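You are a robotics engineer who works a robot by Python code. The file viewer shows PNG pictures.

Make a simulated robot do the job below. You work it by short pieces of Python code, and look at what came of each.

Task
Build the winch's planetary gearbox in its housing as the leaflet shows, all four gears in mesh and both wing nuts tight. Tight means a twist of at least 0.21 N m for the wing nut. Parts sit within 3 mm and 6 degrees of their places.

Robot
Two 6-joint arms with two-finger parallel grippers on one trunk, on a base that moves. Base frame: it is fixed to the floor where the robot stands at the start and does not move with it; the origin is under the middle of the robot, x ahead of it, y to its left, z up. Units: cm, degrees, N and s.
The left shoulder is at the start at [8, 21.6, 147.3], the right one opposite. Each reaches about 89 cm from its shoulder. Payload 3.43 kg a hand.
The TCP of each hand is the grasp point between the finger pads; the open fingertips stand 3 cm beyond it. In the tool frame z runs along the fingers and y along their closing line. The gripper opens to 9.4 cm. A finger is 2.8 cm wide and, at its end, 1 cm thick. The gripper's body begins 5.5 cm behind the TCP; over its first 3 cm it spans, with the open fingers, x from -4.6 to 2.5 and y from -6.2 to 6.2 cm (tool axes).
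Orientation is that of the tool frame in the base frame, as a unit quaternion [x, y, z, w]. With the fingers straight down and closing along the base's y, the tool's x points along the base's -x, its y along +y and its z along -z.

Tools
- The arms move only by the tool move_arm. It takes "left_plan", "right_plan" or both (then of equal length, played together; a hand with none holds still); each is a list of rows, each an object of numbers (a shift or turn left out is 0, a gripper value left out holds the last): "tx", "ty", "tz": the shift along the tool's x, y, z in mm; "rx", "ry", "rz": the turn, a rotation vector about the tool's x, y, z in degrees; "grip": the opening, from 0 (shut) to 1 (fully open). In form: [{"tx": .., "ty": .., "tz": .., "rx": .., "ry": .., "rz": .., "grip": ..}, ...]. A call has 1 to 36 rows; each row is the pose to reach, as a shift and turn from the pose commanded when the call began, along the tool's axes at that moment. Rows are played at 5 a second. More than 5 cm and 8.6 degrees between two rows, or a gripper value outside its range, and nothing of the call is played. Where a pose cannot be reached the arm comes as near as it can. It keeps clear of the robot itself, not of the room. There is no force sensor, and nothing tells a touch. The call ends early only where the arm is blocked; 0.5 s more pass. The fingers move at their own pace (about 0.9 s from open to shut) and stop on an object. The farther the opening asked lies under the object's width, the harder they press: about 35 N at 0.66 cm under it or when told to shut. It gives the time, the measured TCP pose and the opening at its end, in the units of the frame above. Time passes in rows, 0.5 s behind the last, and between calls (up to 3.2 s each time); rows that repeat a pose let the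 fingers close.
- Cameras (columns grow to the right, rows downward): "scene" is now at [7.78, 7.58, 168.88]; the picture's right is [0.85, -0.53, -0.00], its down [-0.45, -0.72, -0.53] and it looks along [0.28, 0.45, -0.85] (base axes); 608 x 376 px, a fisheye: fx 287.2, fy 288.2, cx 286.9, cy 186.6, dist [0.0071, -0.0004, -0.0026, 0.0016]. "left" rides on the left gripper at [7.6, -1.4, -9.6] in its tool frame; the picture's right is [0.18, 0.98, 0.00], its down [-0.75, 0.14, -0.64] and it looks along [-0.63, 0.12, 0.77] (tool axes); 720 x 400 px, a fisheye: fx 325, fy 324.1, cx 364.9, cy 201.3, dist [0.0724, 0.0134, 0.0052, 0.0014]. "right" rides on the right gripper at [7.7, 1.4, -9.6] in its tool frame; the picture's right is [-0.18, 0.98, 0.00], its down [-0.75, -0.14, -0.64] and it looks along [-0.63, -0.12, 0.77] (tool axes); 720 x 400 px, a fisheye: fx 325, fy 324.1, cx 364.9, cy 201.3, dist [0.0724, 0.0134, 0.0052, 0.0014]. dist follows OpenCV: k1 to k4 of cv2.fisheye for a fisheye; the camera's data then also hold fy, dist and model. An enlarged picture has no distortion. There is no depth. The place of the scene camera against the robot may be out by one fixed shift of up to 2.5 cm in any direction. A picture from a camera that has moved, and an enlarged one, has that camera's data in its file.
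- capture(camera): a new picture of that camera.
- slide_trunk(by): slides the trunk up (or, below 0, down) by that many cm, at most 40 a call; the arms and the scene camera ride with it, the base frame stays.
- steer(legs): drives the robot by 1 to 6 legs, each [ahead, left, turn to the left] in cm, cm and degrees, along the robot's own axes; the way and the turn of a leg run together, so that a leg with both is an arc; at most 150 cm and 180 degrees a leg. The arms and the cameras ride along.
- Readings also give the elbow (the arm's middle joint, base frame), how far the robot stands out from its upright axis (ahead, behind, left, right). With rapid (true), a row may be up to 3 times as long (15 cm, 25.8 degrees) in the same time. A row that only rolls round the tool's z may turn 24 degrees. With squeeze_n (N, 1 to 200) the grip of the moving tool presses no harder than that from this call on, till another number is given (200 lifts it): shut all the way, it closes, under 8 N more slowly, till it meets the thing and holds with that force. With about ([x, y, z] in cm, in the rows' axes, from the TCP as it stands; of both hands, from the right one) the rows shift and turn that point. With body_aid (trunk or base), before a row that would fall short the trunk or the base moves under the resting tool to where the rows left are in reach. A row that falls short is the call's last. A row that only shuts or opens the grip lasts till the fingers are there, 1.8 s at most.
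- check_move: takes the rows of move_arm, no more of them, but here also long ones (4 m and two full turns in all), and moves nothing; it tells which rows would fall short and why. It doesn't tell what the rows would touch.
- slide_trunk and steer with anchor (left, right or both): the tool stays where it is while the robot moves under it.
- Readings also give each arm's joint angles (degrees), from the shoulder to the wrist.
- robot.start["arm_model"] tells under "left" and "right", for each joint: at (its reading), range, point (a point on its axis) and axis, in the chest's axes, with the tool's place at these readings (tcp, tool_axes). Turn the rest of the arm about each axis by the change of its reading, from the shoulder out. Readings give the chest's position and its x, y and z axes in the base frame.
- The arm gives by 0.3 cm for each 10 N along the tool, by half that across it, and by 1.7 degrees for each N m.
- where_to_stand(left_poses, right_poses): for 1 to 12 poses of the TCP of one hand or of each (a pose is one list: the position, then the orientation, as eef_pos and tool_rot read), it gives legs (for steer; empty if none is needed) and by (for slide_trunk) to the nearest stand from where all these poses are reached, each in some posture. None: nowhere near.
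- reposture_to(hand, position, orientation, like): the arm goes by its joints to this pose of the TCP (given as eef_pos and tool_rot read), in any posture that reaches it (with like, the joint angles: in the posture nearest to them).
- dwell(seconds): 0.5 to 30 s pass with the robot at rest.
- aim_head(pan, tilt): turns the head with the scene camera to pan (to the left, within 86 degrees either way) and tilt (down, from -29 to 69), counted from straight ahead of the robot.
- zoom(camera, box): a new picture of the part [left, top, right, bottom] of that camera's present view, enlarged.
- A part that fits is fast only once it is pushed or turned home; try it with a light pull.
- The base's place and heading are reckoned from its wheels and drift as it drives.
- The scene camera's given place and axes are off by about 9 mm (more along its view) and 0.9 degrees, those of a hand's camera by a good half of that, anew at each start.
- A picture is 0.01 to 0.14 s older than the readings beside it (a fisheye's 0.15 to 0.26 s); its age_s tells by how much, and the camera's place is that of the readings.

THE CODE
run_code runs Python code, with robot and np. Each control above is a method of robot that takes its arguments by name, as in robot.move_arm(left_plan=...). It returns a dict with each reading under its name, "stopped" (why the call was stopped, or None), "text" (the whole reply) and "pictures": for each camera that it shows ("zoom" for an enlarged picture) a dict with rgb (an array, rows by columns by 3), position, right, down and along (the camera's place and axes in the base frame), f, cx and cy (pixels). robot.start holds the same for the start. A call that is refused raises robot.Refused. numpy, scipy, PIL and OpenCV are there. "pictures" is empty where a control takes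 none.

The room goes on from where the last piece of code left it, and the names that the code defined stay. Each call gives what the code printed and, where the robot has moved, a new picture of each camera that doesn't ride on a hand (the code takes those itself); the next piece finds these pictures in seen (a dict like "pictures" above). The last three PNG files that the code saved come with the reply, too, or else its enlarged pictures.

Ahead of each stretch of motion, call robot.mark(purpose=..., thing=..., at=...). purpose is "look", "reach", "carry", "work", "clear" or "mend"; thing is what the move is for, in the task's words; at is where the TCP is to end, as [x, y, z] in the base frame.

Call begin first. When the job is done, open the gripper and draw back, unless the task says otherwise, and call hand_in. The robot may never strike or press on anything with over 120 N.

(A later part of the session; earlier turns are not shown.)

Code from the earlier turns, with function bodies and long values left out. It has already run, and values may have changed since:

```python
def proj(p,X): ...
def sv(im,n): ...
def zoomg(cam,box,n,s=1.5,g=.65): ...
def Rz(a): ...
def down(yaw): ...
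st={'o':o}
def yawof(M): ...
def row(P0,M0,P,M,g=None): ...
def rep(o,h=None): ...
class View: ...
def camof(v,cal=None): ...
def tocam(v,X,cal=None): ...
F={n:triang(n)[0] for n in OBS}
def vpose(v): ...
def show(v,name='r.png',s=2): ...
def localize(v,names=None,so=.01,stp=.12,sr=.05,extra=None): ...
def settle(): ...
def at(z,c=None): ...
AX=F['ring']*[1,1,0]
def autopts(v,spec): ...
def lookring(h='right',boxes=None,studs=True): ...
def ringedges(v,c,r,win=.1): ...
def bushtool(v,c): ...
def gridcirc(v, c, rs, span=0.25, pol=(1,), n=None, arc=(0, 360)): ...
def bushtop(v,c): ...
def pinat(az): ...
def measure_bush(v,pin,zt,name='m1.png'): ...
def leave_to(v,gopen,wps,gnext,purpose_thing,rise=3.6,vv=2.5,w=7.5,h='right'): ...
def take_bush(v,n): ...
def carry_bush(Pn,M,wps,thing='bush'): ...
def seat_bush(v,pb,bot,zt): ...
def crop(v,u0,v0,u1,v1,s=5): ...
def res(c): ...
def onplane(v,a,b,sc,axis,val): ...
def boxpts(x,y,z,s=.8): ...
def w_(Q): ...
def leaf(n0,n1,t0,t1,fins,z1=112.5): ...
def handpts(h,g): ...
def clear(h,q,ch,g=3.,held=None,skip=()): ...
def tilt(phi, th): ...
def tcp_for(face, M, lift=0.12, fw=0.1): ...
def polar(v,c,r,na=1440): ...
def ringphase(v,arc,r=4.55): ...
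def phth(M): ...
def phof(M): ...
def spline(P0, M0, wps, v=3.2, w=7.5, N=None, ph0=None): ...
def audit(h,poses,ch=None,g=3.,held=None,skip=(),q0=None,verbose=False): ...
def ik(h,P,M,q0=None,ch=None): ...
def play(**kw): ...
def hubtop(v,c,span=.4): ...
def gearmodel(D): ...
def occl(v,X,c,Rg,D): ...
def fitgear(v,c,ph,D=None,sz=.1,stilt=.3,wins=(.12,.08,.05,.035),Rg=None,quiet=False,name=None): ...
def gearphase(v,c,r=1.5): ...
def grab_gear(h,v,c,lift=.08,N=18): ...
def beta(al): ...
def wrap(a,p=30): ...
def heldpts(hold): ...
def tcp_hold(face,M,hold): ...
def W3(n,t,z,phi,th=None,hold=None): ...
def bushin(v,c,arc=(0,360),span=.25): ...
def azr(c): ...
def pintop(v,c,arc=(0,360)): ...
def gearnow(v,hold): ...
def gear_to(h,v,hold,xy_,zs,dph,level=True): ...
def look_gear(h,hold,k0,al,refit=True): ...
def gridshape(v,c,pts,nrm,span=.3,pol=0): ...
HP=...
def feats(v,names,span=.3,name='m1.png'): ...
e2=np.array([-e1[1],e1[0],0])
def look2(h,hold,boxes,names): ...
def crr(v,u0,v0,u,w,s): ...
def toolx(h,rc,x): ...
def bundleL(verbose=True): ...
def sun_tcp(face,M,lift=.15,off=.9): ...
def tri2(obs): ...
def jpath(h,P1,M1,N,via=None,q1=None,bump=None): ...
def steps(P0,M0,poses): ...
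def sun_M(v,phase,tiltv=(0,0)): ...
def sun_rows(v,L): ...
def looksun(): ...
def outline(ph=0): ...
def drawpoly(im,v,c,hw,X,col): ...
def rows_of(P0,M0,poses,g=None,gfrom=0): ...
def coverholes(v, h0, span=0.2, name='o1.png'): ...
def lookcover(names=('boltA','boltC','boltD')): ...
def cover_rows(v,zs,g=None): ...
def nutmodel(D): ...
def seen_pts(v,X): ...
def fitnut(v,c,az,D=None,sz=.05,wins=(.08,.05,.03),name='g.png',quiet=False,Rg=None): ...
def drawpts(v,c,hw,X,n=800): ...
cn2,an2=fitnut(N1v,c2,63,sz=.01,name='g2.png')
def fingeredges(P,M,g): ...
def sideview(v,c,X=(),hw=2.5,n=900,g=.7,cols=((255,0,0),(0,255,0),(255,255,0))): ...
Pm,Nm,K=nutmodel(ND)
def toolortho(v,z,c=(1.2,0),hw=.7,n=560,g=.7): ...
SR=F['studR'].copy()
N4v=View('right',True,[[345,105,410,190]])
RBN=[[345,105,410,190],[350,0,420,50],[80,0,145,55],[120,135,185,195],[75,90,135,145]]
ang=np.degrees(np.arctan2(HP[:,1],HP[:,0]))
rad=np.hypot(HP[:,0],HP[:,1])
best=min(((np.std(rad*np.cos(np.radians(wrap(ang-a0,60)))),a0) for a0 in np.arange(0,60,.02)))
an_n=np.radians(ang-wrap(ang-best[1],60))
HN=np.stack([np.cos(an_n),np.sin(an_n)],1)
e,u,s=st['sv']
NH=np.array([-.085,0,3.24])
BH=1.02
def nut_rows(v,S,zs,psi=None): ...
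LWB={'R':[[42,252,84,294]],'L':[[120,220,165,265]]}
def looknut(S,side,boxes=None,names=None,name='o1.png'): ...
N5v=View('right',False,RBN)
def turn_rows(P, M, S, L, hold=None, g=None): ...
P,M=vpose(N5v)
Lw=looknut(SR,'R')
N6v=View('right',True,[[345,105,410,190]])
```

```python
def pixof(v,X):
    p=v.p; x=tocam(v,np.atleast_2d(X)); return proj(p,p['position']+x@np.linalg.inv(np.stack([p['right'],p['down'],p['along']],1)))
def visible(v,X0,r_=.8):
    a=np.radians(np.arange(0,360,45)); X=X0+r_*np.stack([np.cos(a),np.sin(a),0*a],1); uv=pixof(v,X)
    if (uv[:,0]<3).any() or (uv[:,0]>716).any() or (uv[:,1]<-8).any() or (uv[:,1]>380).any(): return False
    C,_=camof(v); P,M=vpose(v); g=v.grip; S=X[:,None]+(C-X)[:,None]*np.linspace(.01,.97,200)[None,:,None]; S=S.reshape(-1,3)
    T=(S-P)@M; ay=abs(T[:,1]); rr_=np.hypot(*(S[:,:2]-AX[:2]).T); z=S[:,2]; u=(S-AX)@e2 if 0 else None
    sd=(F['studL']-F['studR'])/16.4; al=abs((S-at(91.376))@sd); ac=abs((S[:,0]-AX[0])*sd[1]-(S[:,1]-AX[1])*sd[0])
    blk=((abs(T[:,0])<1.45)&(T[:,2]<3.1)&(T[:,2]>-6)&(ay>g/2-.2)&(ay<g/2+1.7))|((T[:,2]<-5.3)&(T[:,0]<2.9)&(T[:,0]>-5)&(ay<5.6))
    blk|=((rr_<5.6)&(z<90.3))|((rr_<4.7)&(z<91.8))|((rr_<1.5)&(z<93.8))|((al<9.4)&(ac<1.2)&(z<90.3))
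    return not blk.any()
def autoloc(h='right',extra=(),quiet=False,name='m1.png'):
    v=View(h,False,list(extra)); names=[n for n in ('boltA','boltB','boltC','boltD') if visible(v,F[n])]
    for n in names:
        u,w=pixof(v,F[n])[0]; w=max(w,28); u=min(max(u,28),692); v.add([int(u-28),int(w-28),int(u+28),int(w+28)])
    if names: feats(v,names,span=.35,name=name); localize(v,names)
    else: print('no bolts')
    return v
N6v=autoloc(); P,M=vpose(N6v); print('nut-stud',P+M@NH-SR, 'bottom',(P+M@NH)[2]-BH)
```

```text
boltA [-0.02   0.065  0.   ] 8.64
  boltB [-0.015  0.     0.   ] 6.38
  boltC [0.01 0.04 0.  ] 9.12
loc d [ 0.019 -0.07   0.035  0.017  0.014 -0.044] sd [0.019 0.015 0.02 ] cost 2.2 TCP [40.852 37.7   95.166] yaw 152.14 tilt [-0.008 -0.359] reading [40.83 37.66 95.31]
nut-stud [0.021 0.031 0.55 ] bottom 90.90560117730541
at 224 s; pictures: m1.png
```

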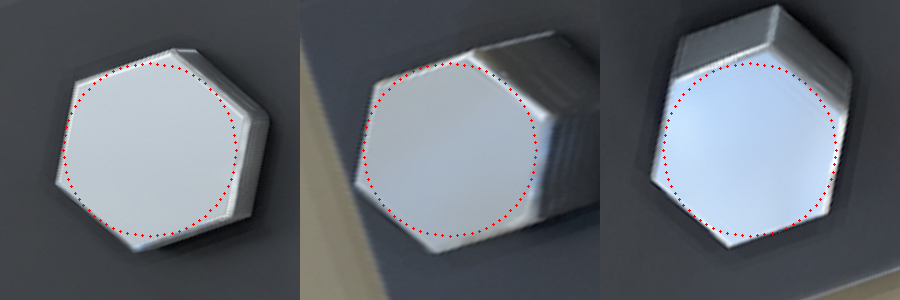

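```python
def stroke(total,dz=0.,ecc=(0,0),shift=(0,0),step=22.,dz0=0.,g=None):
    n=int(np.ceil(abs(total)/step+1.0)); sp=np.ones(n); 
    if n>=3: sp[0]=.55; sp[-1]=.5
    A=np.cumsum(sp)/sp.sum()*total; rows=[]; ecc=np.array(ecc,float)
    for i,a in enumerate(A):
        c_,s_=np.cos(np.radians(a)),np.sin(np.radians(a)); t=ecc-np.array([c_*ecc[0]-s_*ecc[1],s_*ecc[0]+c_*ecc[1]])+np.array(shift)
        r_=dict(rz=round(float(a),2))
        tz=dz*a/total+dz0*min(1,(i+1)/3)
        if abs(t).max()>1e-6: r_.update(tx=round(float(t[0]*10),3),ty=round(float(t[1]*10),3))
        if abs(tz)>1e-6: r_['tz']=round(float(tz*10),3)
        if g is not None: r_['grip']=g
        rows.append(r_)
    return rows
j7=lambda h='right':st['o'][h+'_joint angles'][6]
sh=-(M.T@(P+M@NH-SR))[:2]*.6
rows=stroke(168-j7(),dz=.076,ecc=NH[:2],shift=sh,step=20,dz0=.15); print(len(rows),rows[0],rows[-1])
play(right_plan=rows,rapid=True); settle()
Lw=looknut(SR,'R'); N7v=autoloc(extra=[[345,105,410,190]]); P,M=vpose(N7v); print('nut-stud',P+M@NH-SR, 'bottom',(P+M@NH)[2]-BH); sv(toolortho(N7v,3.28-.75),'o2.png')
```

```text
15 {'rz': 10.74, 'tx': -0.051, 'ty': 0.364, 'tz': 0.53} {'rz': 274.3, 'tx': -0.822, 'ty': -0.642, 'tz': 2.26}
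right [40.64 37.75 94.9 ] yaw -122.26 z-axis [ 0.11 -0.2 ] grip 0.25 j [-27.9, -8.8, 0.0, 114.7, -0.2, -105.9, 168.1]
t 226.9 stopped None chest z 146.72
  boltA [ 0.005 -0.205  0.   ] 7.62
  boltD [-0.04  -0.155  0.   ] 8.64
loc d [-0.005  0.184 -0.058  0.012  0.003  0.021] sd [0.018 0.019 0.02 ] cost 1.5 TCP [40.797 37.763 94.947] yaw -122.08 tilt [ 0.186 -0.126] reading [40.64 37.74 94.9 ]
nut-stud [ 0.007 -0.005  0.331] bottom 90.68740027319843
at 227 s; pictures: scene, o1.png, m1.png, o2.png
```

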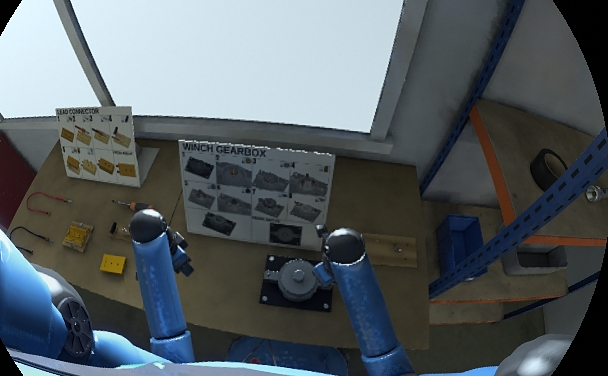

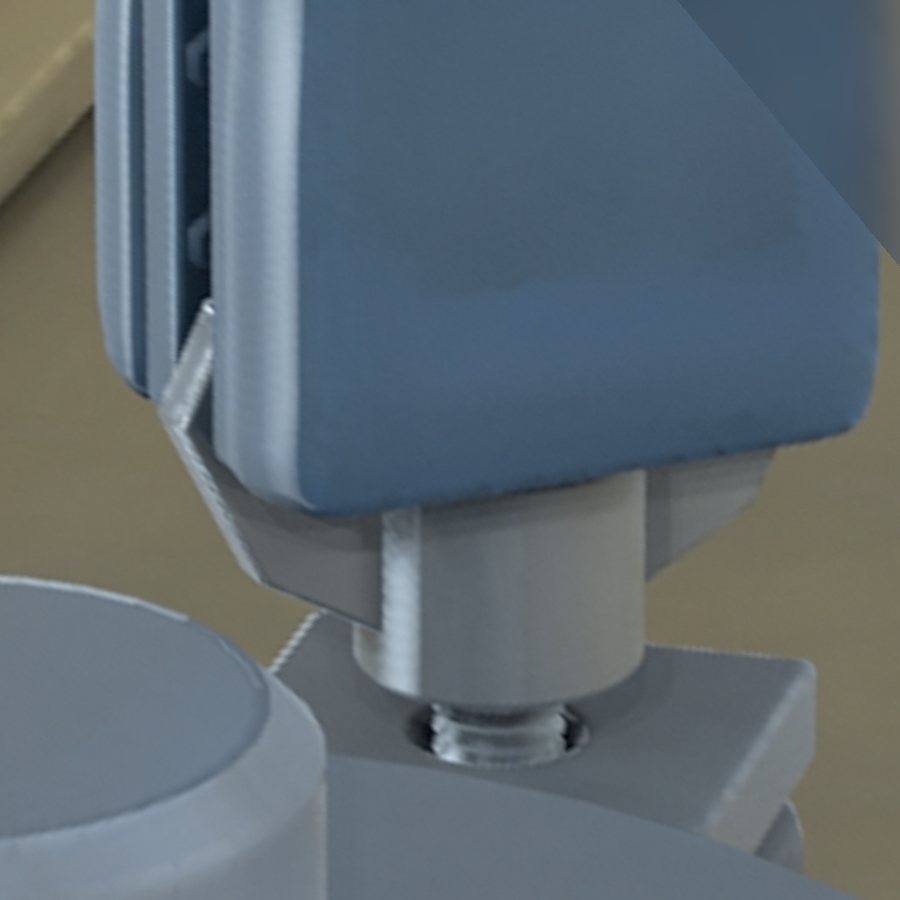

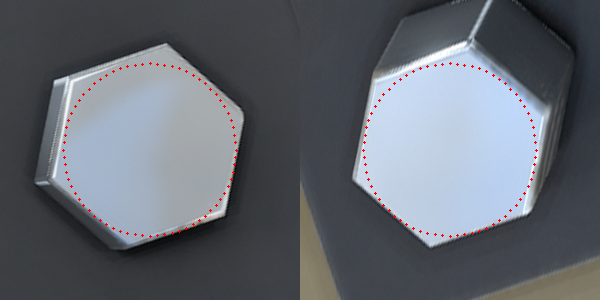

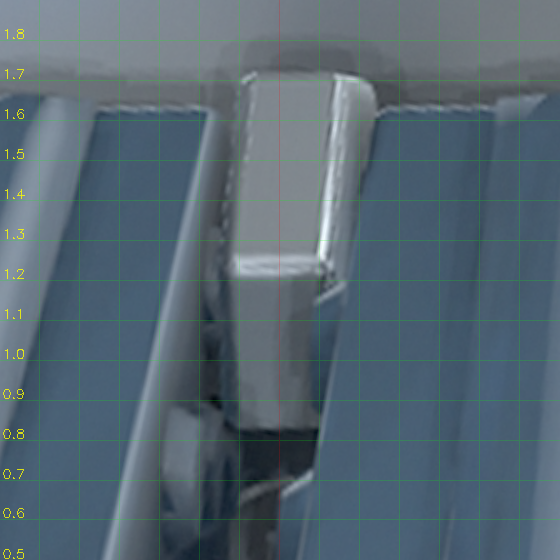

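```python
GO=3.8/9.4
sh=(M.T@(SR-P))[:2]; print(sh)
rows=[dict(grip=GO)]+stroke(-168-j7(),shift=sh,step=23)
play(right_plan=rows,rapid=True); settle()
Lw=looknut(SR,'R'); N8v=autoloc(extra=[[340,105,415,195]]); P,M=vpose(N8v)
cn,an=fitnut(N8v,at(91.7,SR),-122.1+180,sz=.3,wins=(.2,.12,.06,.03)); print(cn-SR)
```

```text
[-0.084 -0.01 ]
right [40.66 37.71 94.87] yaw -145.92 z-axis [ 0.07 -0.22] grip 3.86 j [-27.8, -8.8, 0.0, 114.7, -0.2, -105.9, -168.2]
t 231.6 stopped None chest z 146.72
  boltB [-0.085  0.05   0.   ] 5.61
  boltC [-0.12 -0.02  0.  ] 7.25
loc d [ 0.065 -0.    -0.066  0.009 -0.008  0.017] sd [0.019 0.023 0.017] cost 0.4 TCP [40.761 37.695 94.877] yaw -146.08 tilt [ 0.173 -0.076] reading [40.66 37.71 94.87]
nut [40.748 37.677 91.755] az 57.84 in tool [-0.026 -0.001  3.121] rel az 23.92 n 105 mad 0.0077 bias [ 0.001  0.    -0.003  0.007  0.009]
[-0.007 -0.012  0.379]
at 232 s; pictures: scene, o1.png, m1.png, g.png
```

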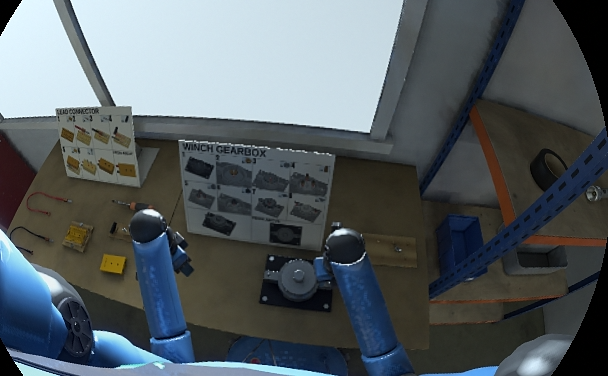

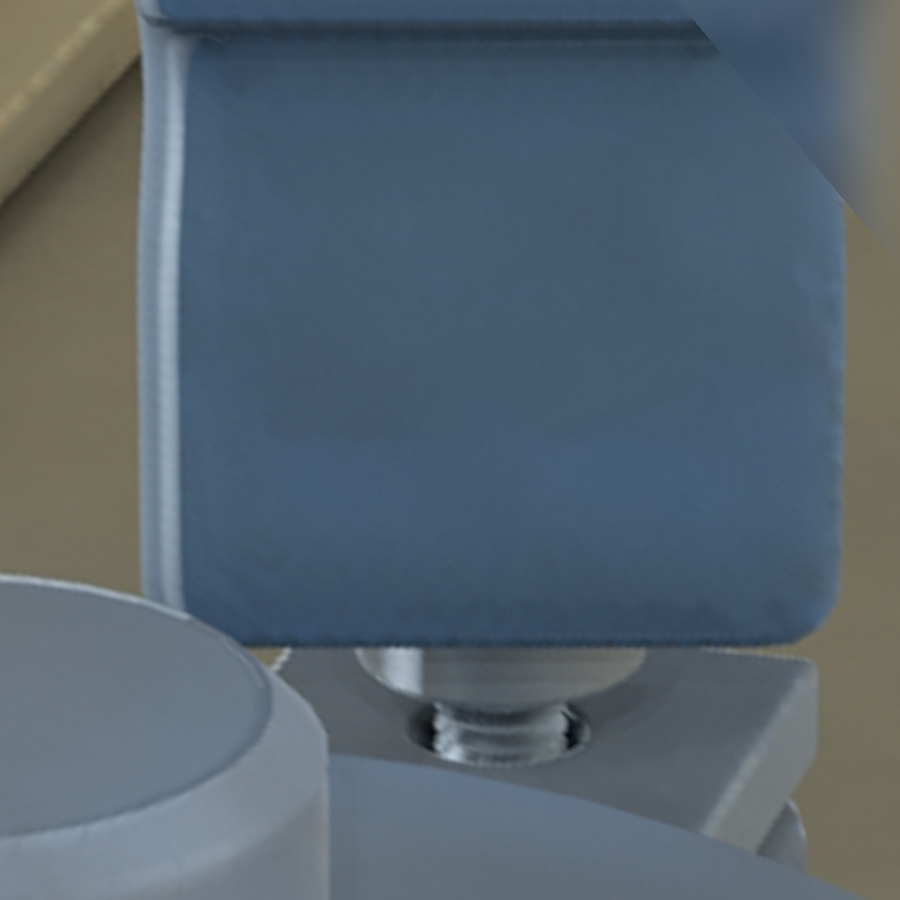

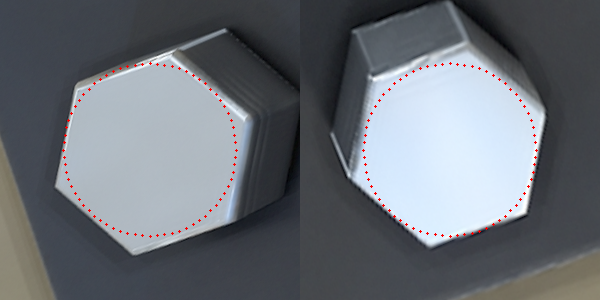

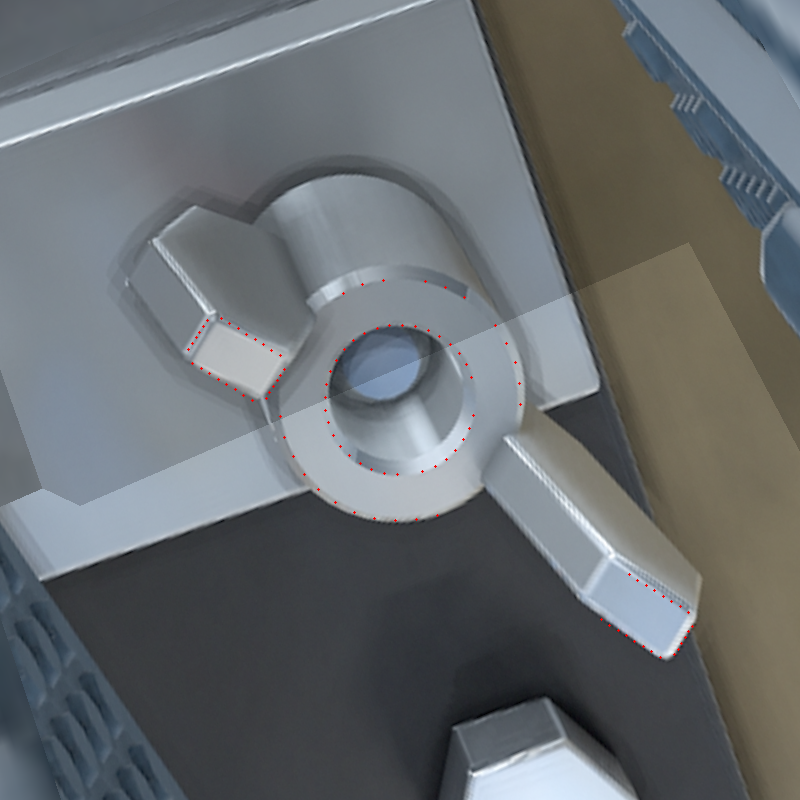

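```python
def nutrow(Lw,S):
    # height of the nut's lower rim in the left camera's side view, against the lug hole
    im=sideview(Lw,at(90.6,S),[],hw=1,n=500); return im
ref=[nutrow(Lw,SR)]
r0=dict(tx=-.2,tz=-.9)
rows=[r0,dict(r0,grip=0.)]+[dict(r_,tx=-.2,tz=round(r_.get('tz',0)-.9,3)) for r_ in stroke(168-j7(),dz=.13,step=23)]
play(right_plan=rows,rapid=True,squeeze_n=10); settle()
Lw=looknut(SR,'R'); ref.append(nutrow(Lw,SR)); sv(np.hstack(ref),'o3.png')
N9v=autoloc(extra=[[345,105,410,190]]); P,M=vpose(N9v); print(P-SR); sv(toolortho(N9v,3.28-.75),'o2.png')
```

```text
right [40.68 37.69 95.  ] yaw -122.26 z-axis [0.26 0.01] grip 0.25 j [-27.8, -9.1, 0.0, 115.0, -0.2, -105.7, 168.1]
t 238.3 stopped None chest z 146.73
  boltA [-0.07  -0.195  0.   ] 7.43
  boltD [-0.215 -0.085  0.   ] 6.93
loc d [ 0.072  0.155 -0.154  0.007 -0.008  0.005] sd [0.018 0.019 0.02 ] cost 1.9 TCP [40.772 37.688 94.924] yaw -122.18 tilt [ 0.174 -0.04 ] reading [40.68 37.69 95.  ]
[ 0.017 -0.001  3.548]
at 239 s; pictures: scene, o3.png, m1.png, o2.png
```

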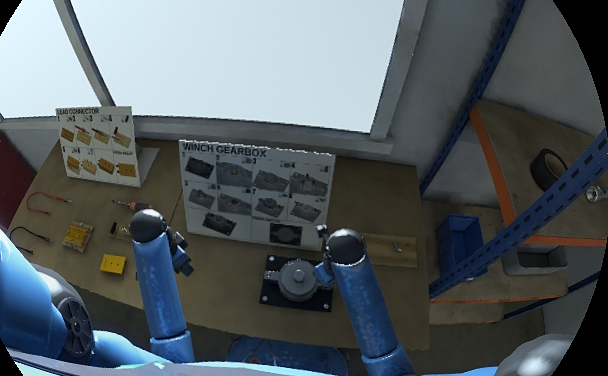

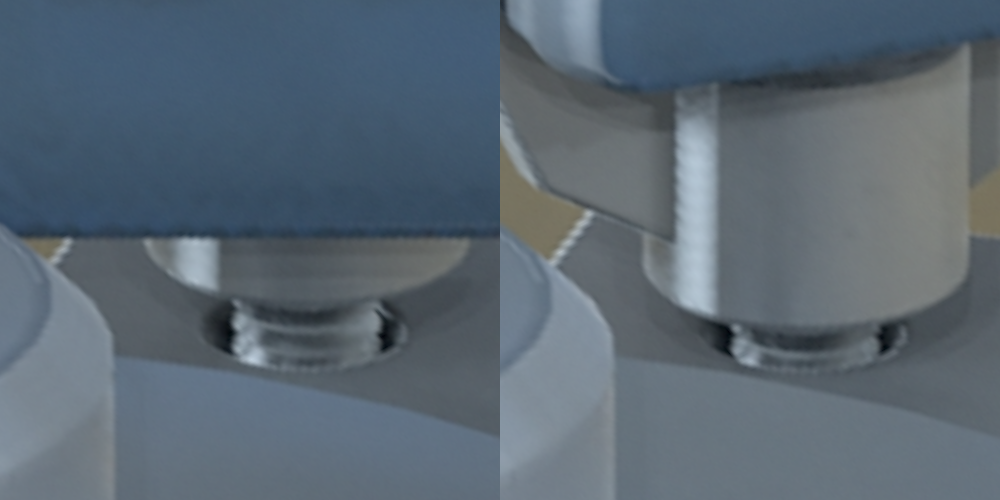

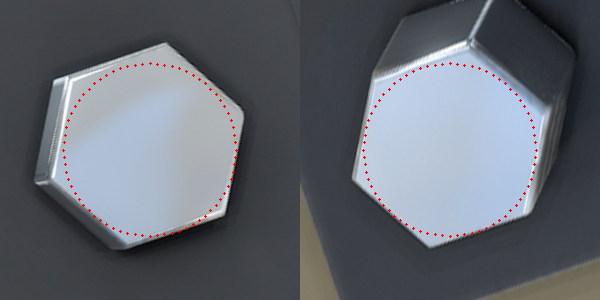

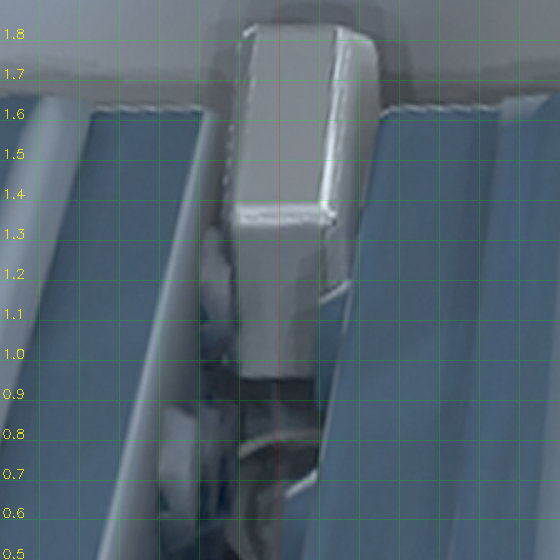

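```python
def cycle(end=168.,dz=.1,sq=10,shift=(0,0),dzb=0.):
    j0=j7(); back=stroke(-168-j0,step=23.9); b=back[-1]['rz']
    sh={k:round(v*10,3) for k,v in zip(('tx','ty','tz'),(shift[0],shift[1],dzb)) if abs(v)>1e-4}
    rows=[dict(grip=GO)]+[dict(r_,**sh) for r_ in back]+[dict(rz=b,grip=0.,**sh)]
    if end>-168: rows+=[dict(sh,rz=round(b+r_['rz'],2),tz=round(r_.get('tz',0)+dzb*10,3)) for r_ in stroke(end+168,dz=dz*(end+168)/336,step=23.9)]
    o=play(right_plan=rows,rapid=True,squeeze_n=sq); return o
for i in range(2):
    o=cycle(); assert o['right_grip_width']<.4
    Lw=looknut(SR,'R'); ref.append(nutrow(Lw,SR))
sv(np.hstack(ref[-3:]),'o3.png')
N10v=autoloc(extra=[[345,105,410,190]]); P,M=vpose(N10v); print(P-SR)
```

```text
right [40.72 37.7  94.8 ] yaw -122.20 z-axis [ 0.11 -0.2 ] grip 0.28 j [-27.9, -8.9, 0.0, 114.5, -0.2, -105.7, 168.1]
t 248.9 stopped None chest z 146.68
right [40.73 37.72 94.75] yaw -122.00 z-axis [ 0.01 -0.26] grip 0.28 j [-27.9, -8.9, 0.0, 114.4, -0.3, -105.6, 168.0]
t 259.3 stopped None chest z 146.68
  boltA [ 0.045 -0.33   0.   ] 3.93
  boltD [-0.35 -0.34  0.  ] 2.16
loc d [ 0.002  0.318 -0.236 -0.027 -0.064 -0.397] sd [0.018 0.019 0.019] cost 56.9 TCP [40.687 37.878 94.438] yaw -122.43 tilt [ 0.182 -0.316] reading [40.73 37.72 94.75]
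[-0.068  0.189  3.062]
at 259 s; pictures: scene, o1.png, o3.png, m1.png
```

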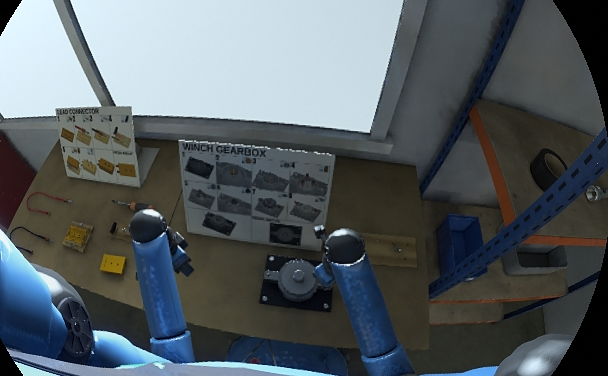

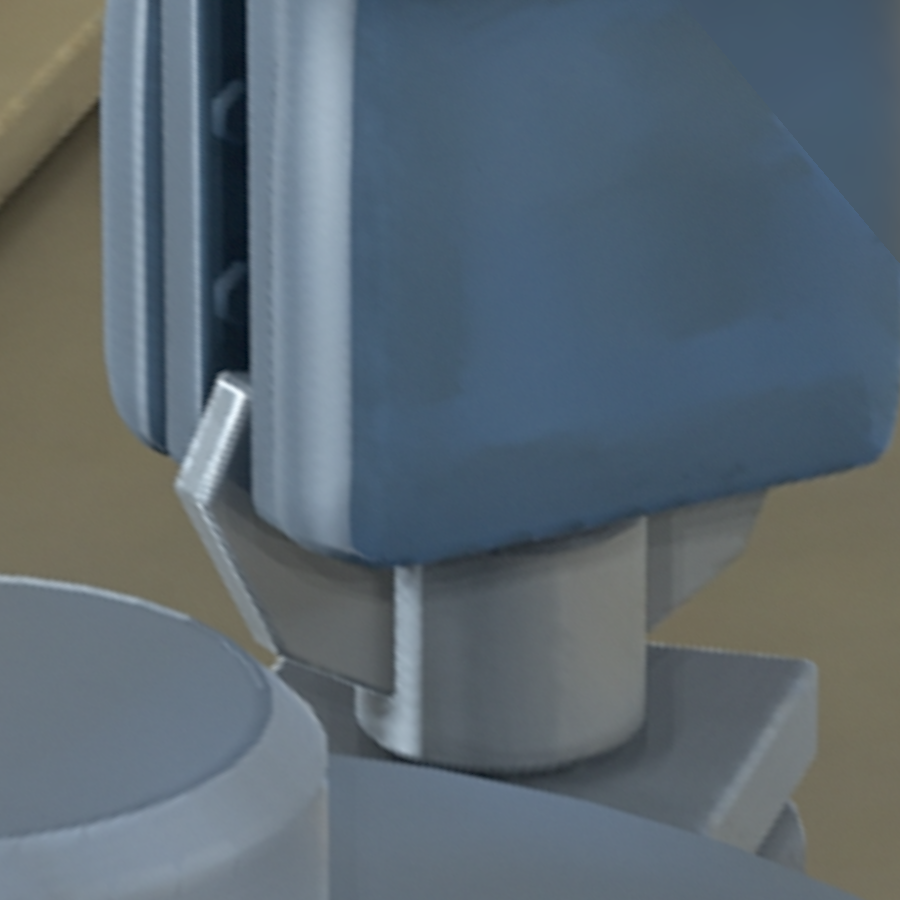

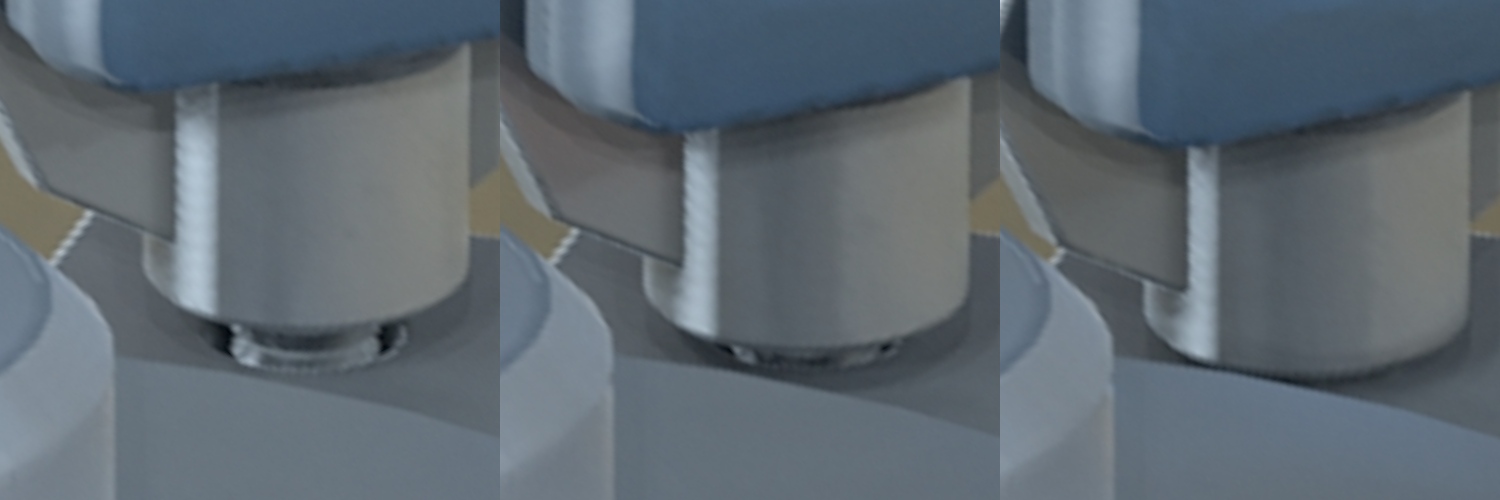

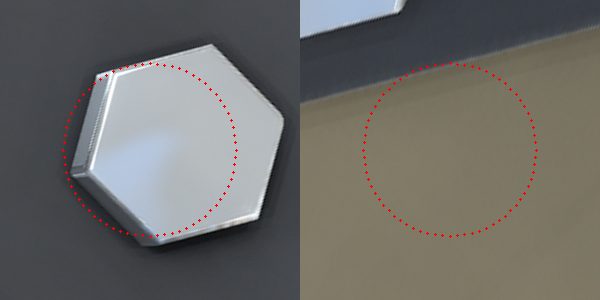

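```python
settle(); rep(st['o'],'right')
Lw=looknut(SR,'R'); ref.append(nutrow(Lw,SR)); sv(np.hstack([ref[1],ref[-1]]),'o3.png')
N10v=autoloc(extra=[[345,105,410,190]]); P,M=vpose(N10v); print(P-SR)
```

```text
right [40.73 37.73 94.75] yaw -121.95 z-axis [ 0.01 -0.26] grip 0.28 j [-28.0, -8.8, 0.0, 114.3, -0.4, -105.7, 167.9]
t 259.8 stopped None chest z 146.68
  boltA [-0.025 -0.18   0.   ] 8.21
  boltD [-0.025 -0.185  0.   ] 9.89
loc d [ 0.026  0.177  0.002  0.01  -0.001 -0.009] sd [0.018 0.019 0.019] cost 1.2 TCP [40.741 37.708 94.684] yaw -121.91 tilt [ 0.107 -0.319] reading [40.73 37.73 94.75]
[-0.014  0.019  3.308]
at 260 s; pictures: scene, o1.png, o3.png, m1.png
```

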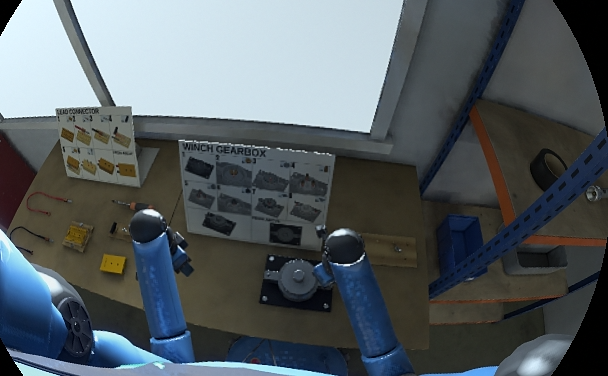

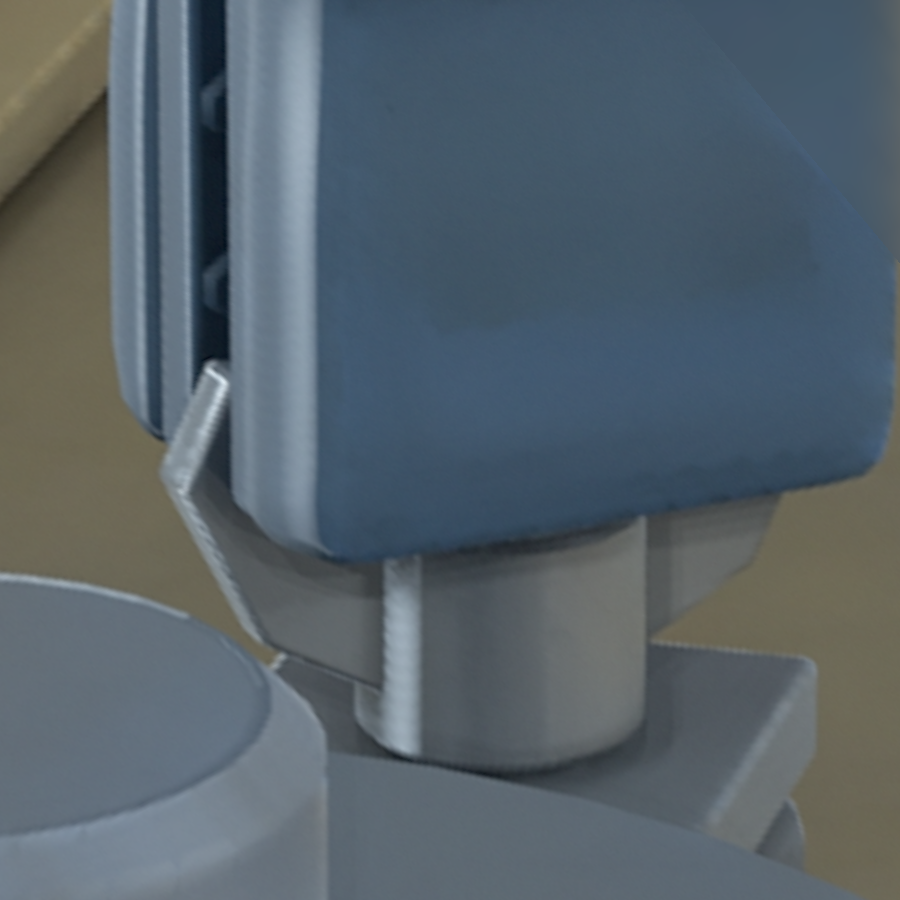

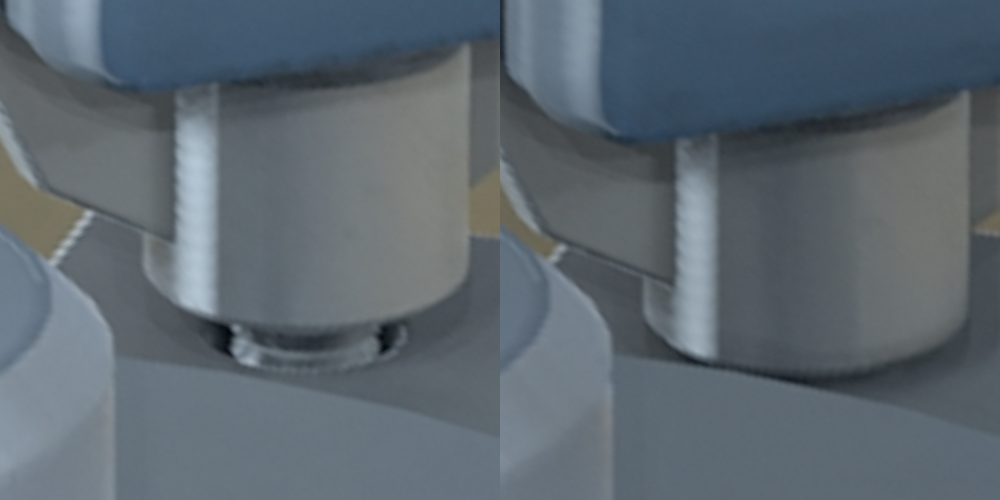

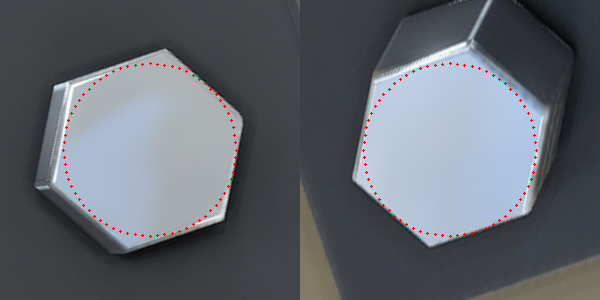

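```python
o=cycle(end=-168+125,dz=.06); cmd=-168+125
print('cmd',cmd,'j7',j7(),'grip',o['right_grip_width'])
LOG=[]
def nudge(a,sq=None):
    global cmd
    kw={} if sq is None else dict(squeeze_n=sq)
    o=robot.move_arm(right_plan=[dict(rz=a/2),dict(rz=a)] if a>12 else [dict(rz=a)],**kw); st['o']=o; cmd+=a
    print('cmd %.1f j7 %.1f lag %.2f grip %.2f'%(cmd,j7(),cmd-j7(),o['right_grip_width']),o['stopped'] or ''); LOG.append((cmd,j7(),o['right_grip_width'])); return o['right_grip_width']
g0=o['right_grip_width']
if g0<.34:
    while cmd<140:
        if nudge(24)>.34: break
settle(); rep(st['o'],'right')
Lw=looknut(SR,'R'); N11v=autoloc(extra=[[340,105,415,195]]); zoomg('right',[330,100,420,190],'z.png',1.0)
```

```text
right [40.81 37.61 94.62] yaw 89.11 z-axis [ 0.08 -0.24] grip 0.28 j [-27.8, -9.0, 0.0, 114.4, -0.2, -105.5, -43.1]
t 268.3 stopped None chest z 146.68
cmd -43 j7 -43.1 grip 0.28
cmd -19.0 j7 -19.1 lag 0.10 grip 0.28 
cmd 5.0 j7 4.7 lag 0.30 grip 0.28 
cmd 29.0 j7 28.6 lag 0.40 grip 0.27 
cmd 53.0 j7 52.6 lag 0.40 grip 0.41 
right [40.82 37.6  94.64] yaw -6.54 z-axis [ 0.21 -0.36] grip 0.41 j [-27.9, -8.9, 0.0, 114.4, -0.3, -105.6, 52.5]
t 272.7 stopped None chest z 146.7
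  boltB [0.09  0.075 0.   ] 8.61
  boltC [ 0.045 -0.02   0.   ] 8.36
loc d [-0.039  0.001 -0.085 -0.007  0.005  0.027] sd [0.017 0.02  0.018] cost 0.5 TCP [40.789 37.729 94.704] yaw -6.48 tilt [ 0.177 -0.371] reading [40.82 37.6  94.64]
at 273 s; pictures: scene, o1.png, m1.png, z.png
```

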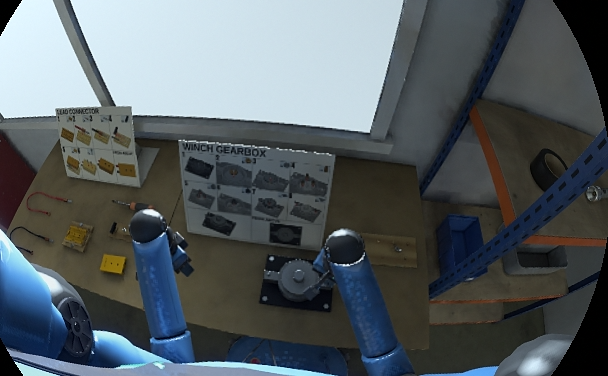

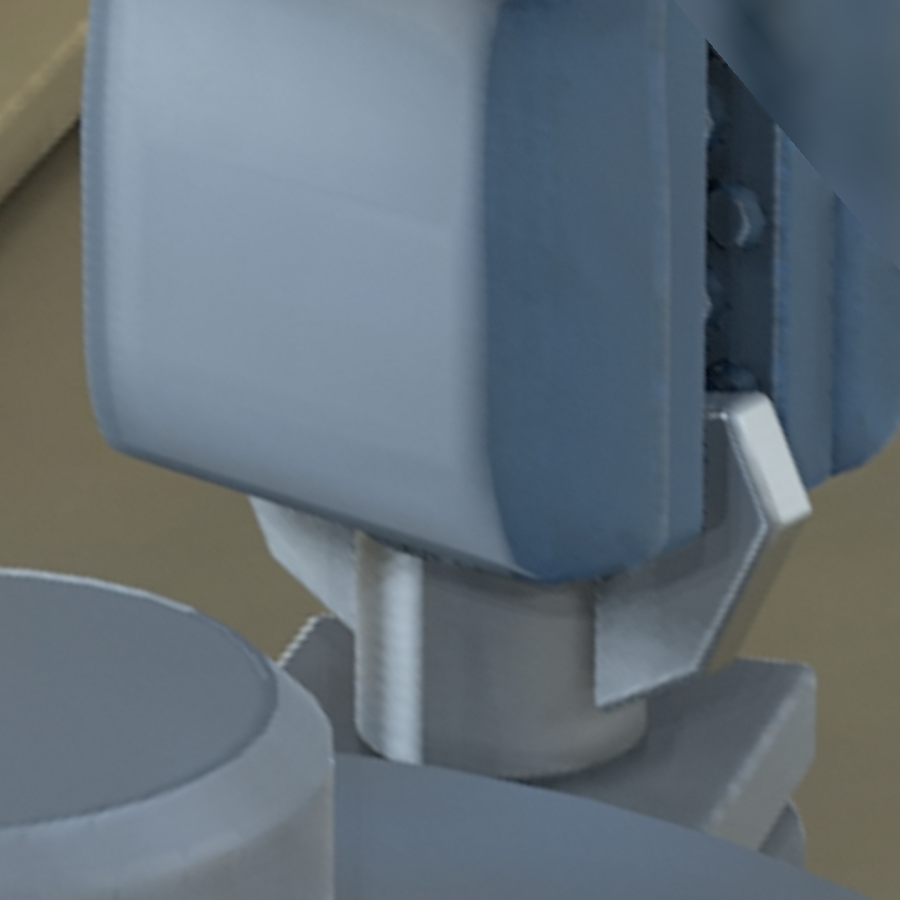

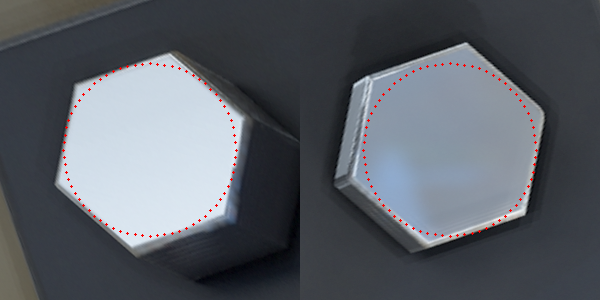

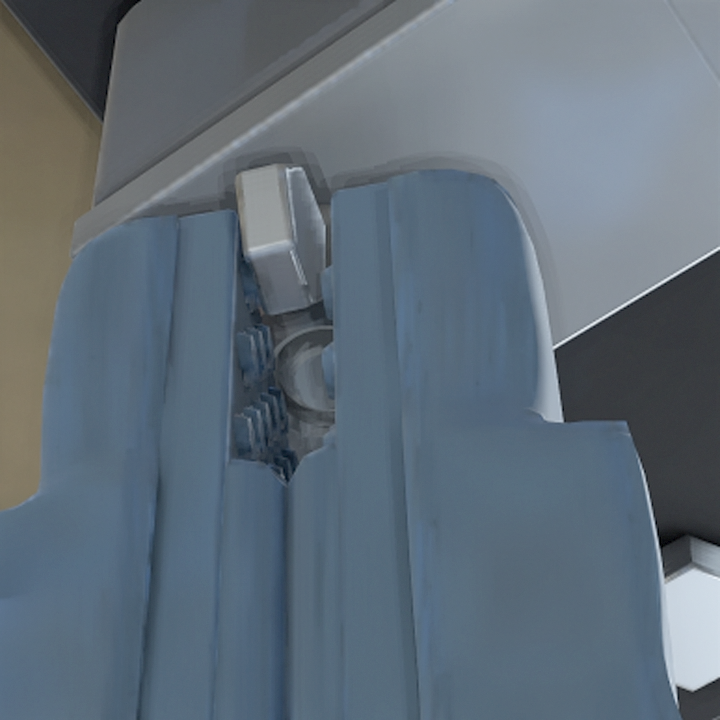

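```python
o=robot.move_arm(right_plan=[dict(rz=4,grip=0.),dict(rz=8,grip=0.)],squeeze_n=16); st['o']=o; cmd+=8
print('cmd %.1f j7 %.1f lag %.2f grip %.2f'%(cmd,j7(),cmd-j7(),o['right_grip_width']))
for i in range(4):
    if st['o']['right_grip_width']>.36: break
    nudge(8)
settle(); rep(st['o'],'right')
Lw=looknut(SR,'R'); zoomg('right',[330,100,420,190],'z.png',1.0)
```

```text
cmd 61.0 j7 60.1 lag 0.90 grip 0.42
right [40.82 37.6  94.67] yaw -14.25 z-axis [ 0.23 -0.03] grip 0.42 j [-27.9, -9.1, 0.0, 114.6, -0.3, -105.4, 60.2]
t 274.1 stopped None chest z 146.7
at 274 s; pictures: scene, o1.png, z.png
```

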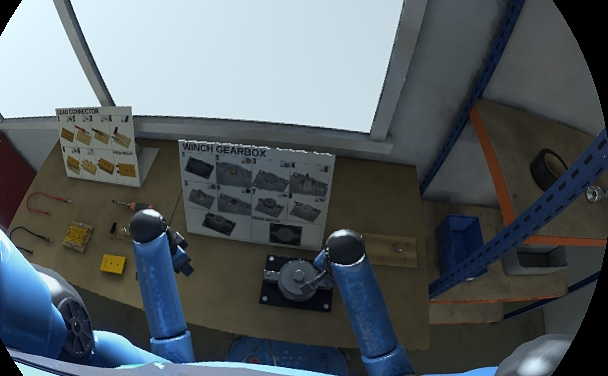

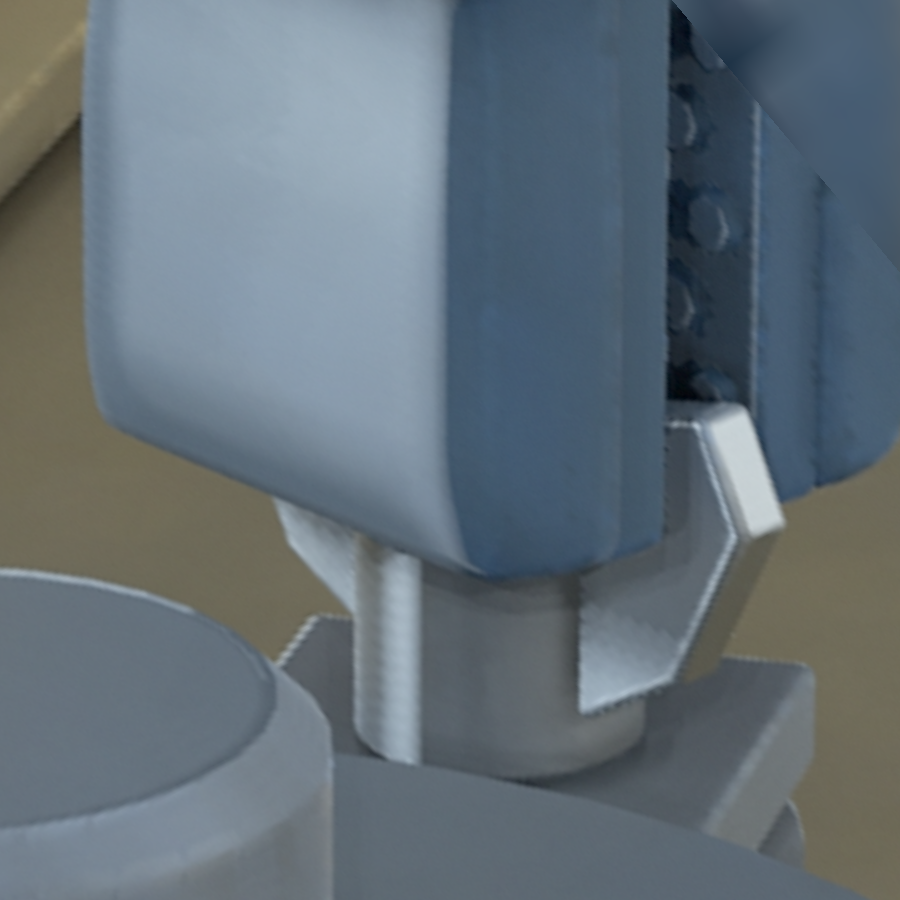

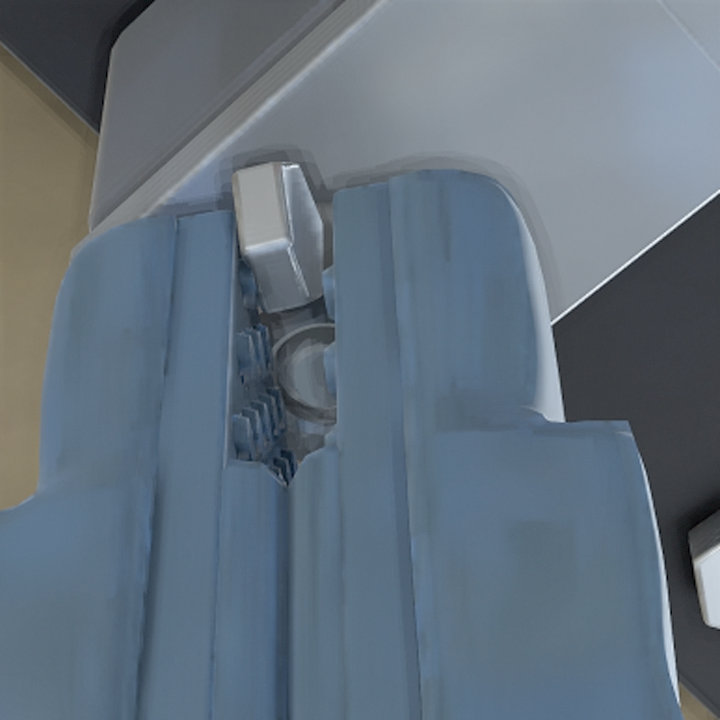

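```python
Na=autoloc(extra=[[340,105,415,195]]); ya=yawof(vpose(Na)[1]); ja=j7()
robot.mark(purpose='clear',thing='first wing nut',at=list(map(float,vpose(Na)[0]+[0,0,3])))
o=robot.move_arm(right_plan=[dict(grip=2.0/9.4)]); settle(); rep(st['o'],'right')
Nb=autoloc(extra=[[340,105,415,195]]); yb=yawof(vpose(Nb)[1]); print('spring',ya-yb,j7()-ja)
cn,an=fitnut(Nb,at(91.35,SR),ya+4,sz=.3,wins=(.15,.1,.06,.03)); print(cn-SR); NUT1=(cn,an)
Lw=looknut(SR,'R')
```

```text
boltB [-0.03  -0.065  0.   ] 10.43
  boltC [-0.08 -0.05  0.  ] 8.54
loc d [ 0.062  0.055  0.003 -0.011  0.001  0.087] sd [0.017 0.021 0.017] cost 2.7 TCP [40.78  37.69  94.719] yaw -14.14 tilt [ 0.318 -0.104] reading [40.82 37.6  94.67]
right [40.78 37.58 94.59] yaw -15.06 z-axis [ 0.21 -0.14] grip 1.99 j [-27.9, -9.1, 0.0, 114.4, -0.2, -105.3, 61.0]
t 276.0 stopped None chest z 146.73
  boltB [-0.055 -0.13   0.   ] 11.75
  boltC [-0.095 -0.11   0.   ] 8.56
loc d [ 0.078  0.114  0.008 -0.004 -0.001  0.075] sd [0.017 0.021 0.017] cost 2.5 TCP [40.818 37.706 94.673] yaw -14.95 tilt [ 0.305 -0.12 ] reading [40.78 37.58 94.59]
spring 0.8136969359452522 0.7999999999999972
nut [40.721 37.731 91.472] az -10.22 in tool [0.118 0.001 3.201] rel az 4.73 n 100 mad 0.0109 bias [-0.012  0.002  0.002  0.002  0.01 ]
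[-0.034  0.042  0.096]
at 276 s; pictures: scene, m1.png, g.png, o1.png
```

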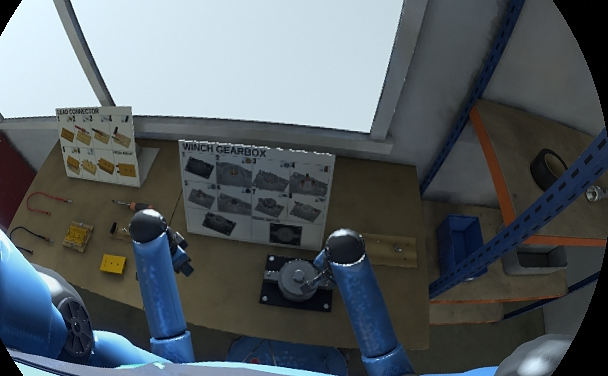

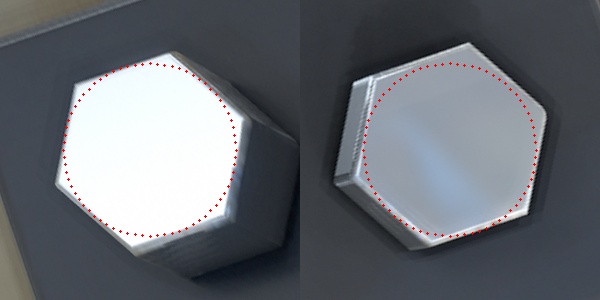

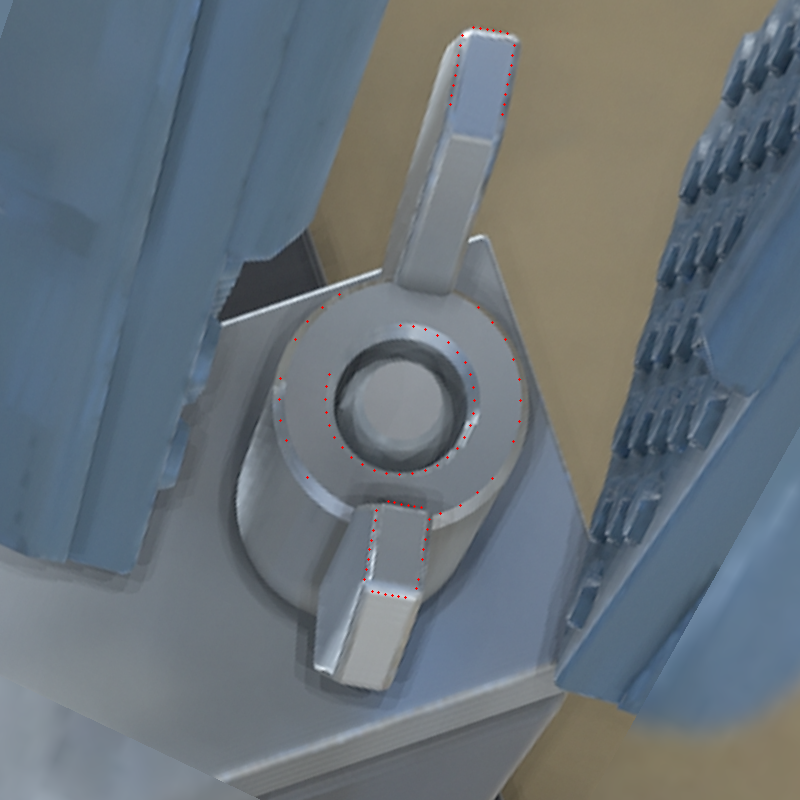

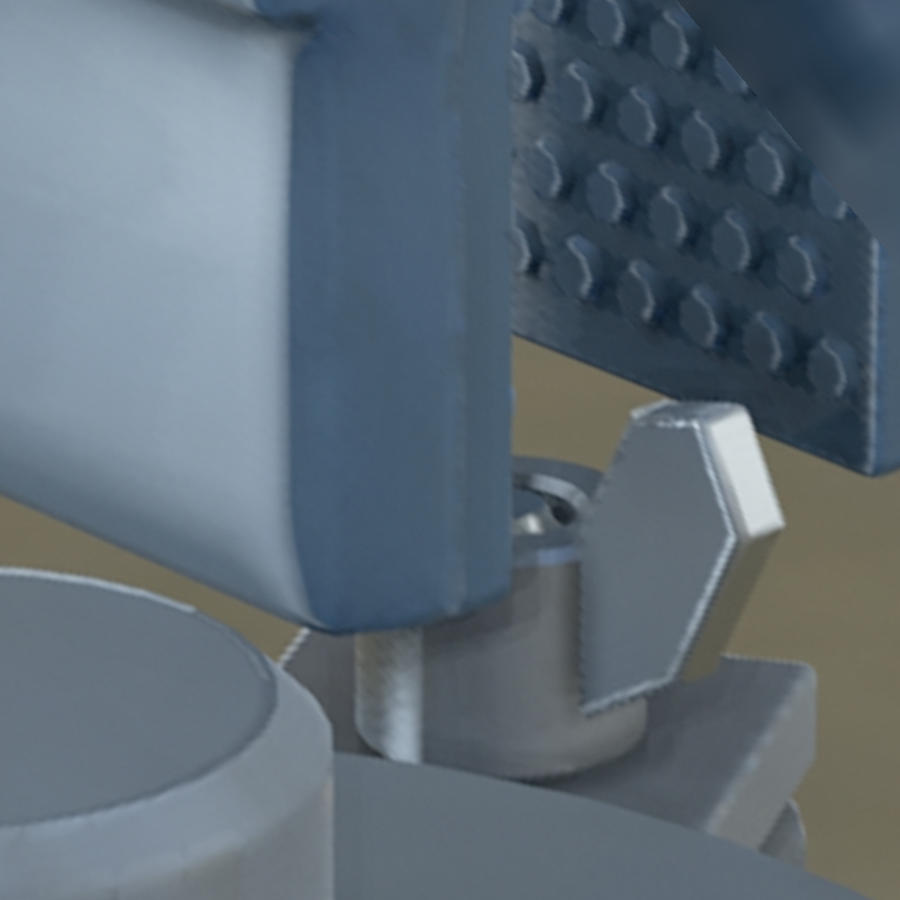

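```python
P,M=vpose(Nb); N2=cn2.copy(); print(N2,an2)
wr=[(P+[0.1,-.1,1.5],168,0),(np.array([46,33,96.6]),190,0),(np.array([55,25.5,95.2]),226,0),(at(93.2,N2),an2+180,0)]
pr_=spline(P,M,wr,v=3.2,w=7.5); audit('right',pr_,g=2.,skip=('sun',)); print(steps(P,M,pr_)); print([np.round(p,1) for p,m in pr_[:3]])
robot.mark(purpose='reach',thing='second wing nut',at=list(map(float,N2+[0,0,3.25])))
play(right_plan=rows_of(P,M,pr_)); settle()
M1v=View('right',False,[[340,85,405,165]]); cm,am=fitnut(M1v,N2,an2,sz=.02,wins=(.3,.2,.1,.05,.03))
Lw=View('left',False,[[60,298,100,338]]); P,M=vpose(M1v); sv(sideview(Lw,cm+[0,0,1],[fingeredges(P,M,M1v.grip+.05),cm+Pm@Rz(am).T],hw=3),'o1.png')
```

```text
[59.883 22.123 87.664] 62.0401056363048
right 12 rows; near: {'board': (1.7, 11), 'housing': (1.7, 0), 'table': (4.2, 11)} bad [] max dq [ 5.  2.  0.  5.  0.  2. 12.] end [  10.    7.    0.   94.    0. -101.  -54.]
(array([1.5, 1.5, 2.6, 2.7, 2.3, 2.3, 2.3, 2.4, 2.5, 2.7, 2.5, 1.2]), array([3. , 6.9, 7.4, 7.4, 7.2, 7.2, 7.2, 7.2, 7.2, 7.2, 6.1, 2.9]))
[array([40.9, 37.6, 96.2]), array([42. , 36.6, 96.4]), array([43.9, 34.8, 96.6])]
right [59.81 22.07 93.26] yaw 62.01 z-axis [-0.14 -0.22] grip 1.99 j [10.0, 7.3, 0.0, 93.8, -0.2, -101.2, -53.8]
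t 279.5 stopped None chest z 146.73
nut [59.911 22.127 87.648] az 62.81 in tool [-0.058 -0.071  5.527] rel az 0.80 n 106 mad 0.0071 bias [-0.001 -0.007  0.003 -0.016  0.002]
at 280 s; pictures: scene, g.png, o1.png
```

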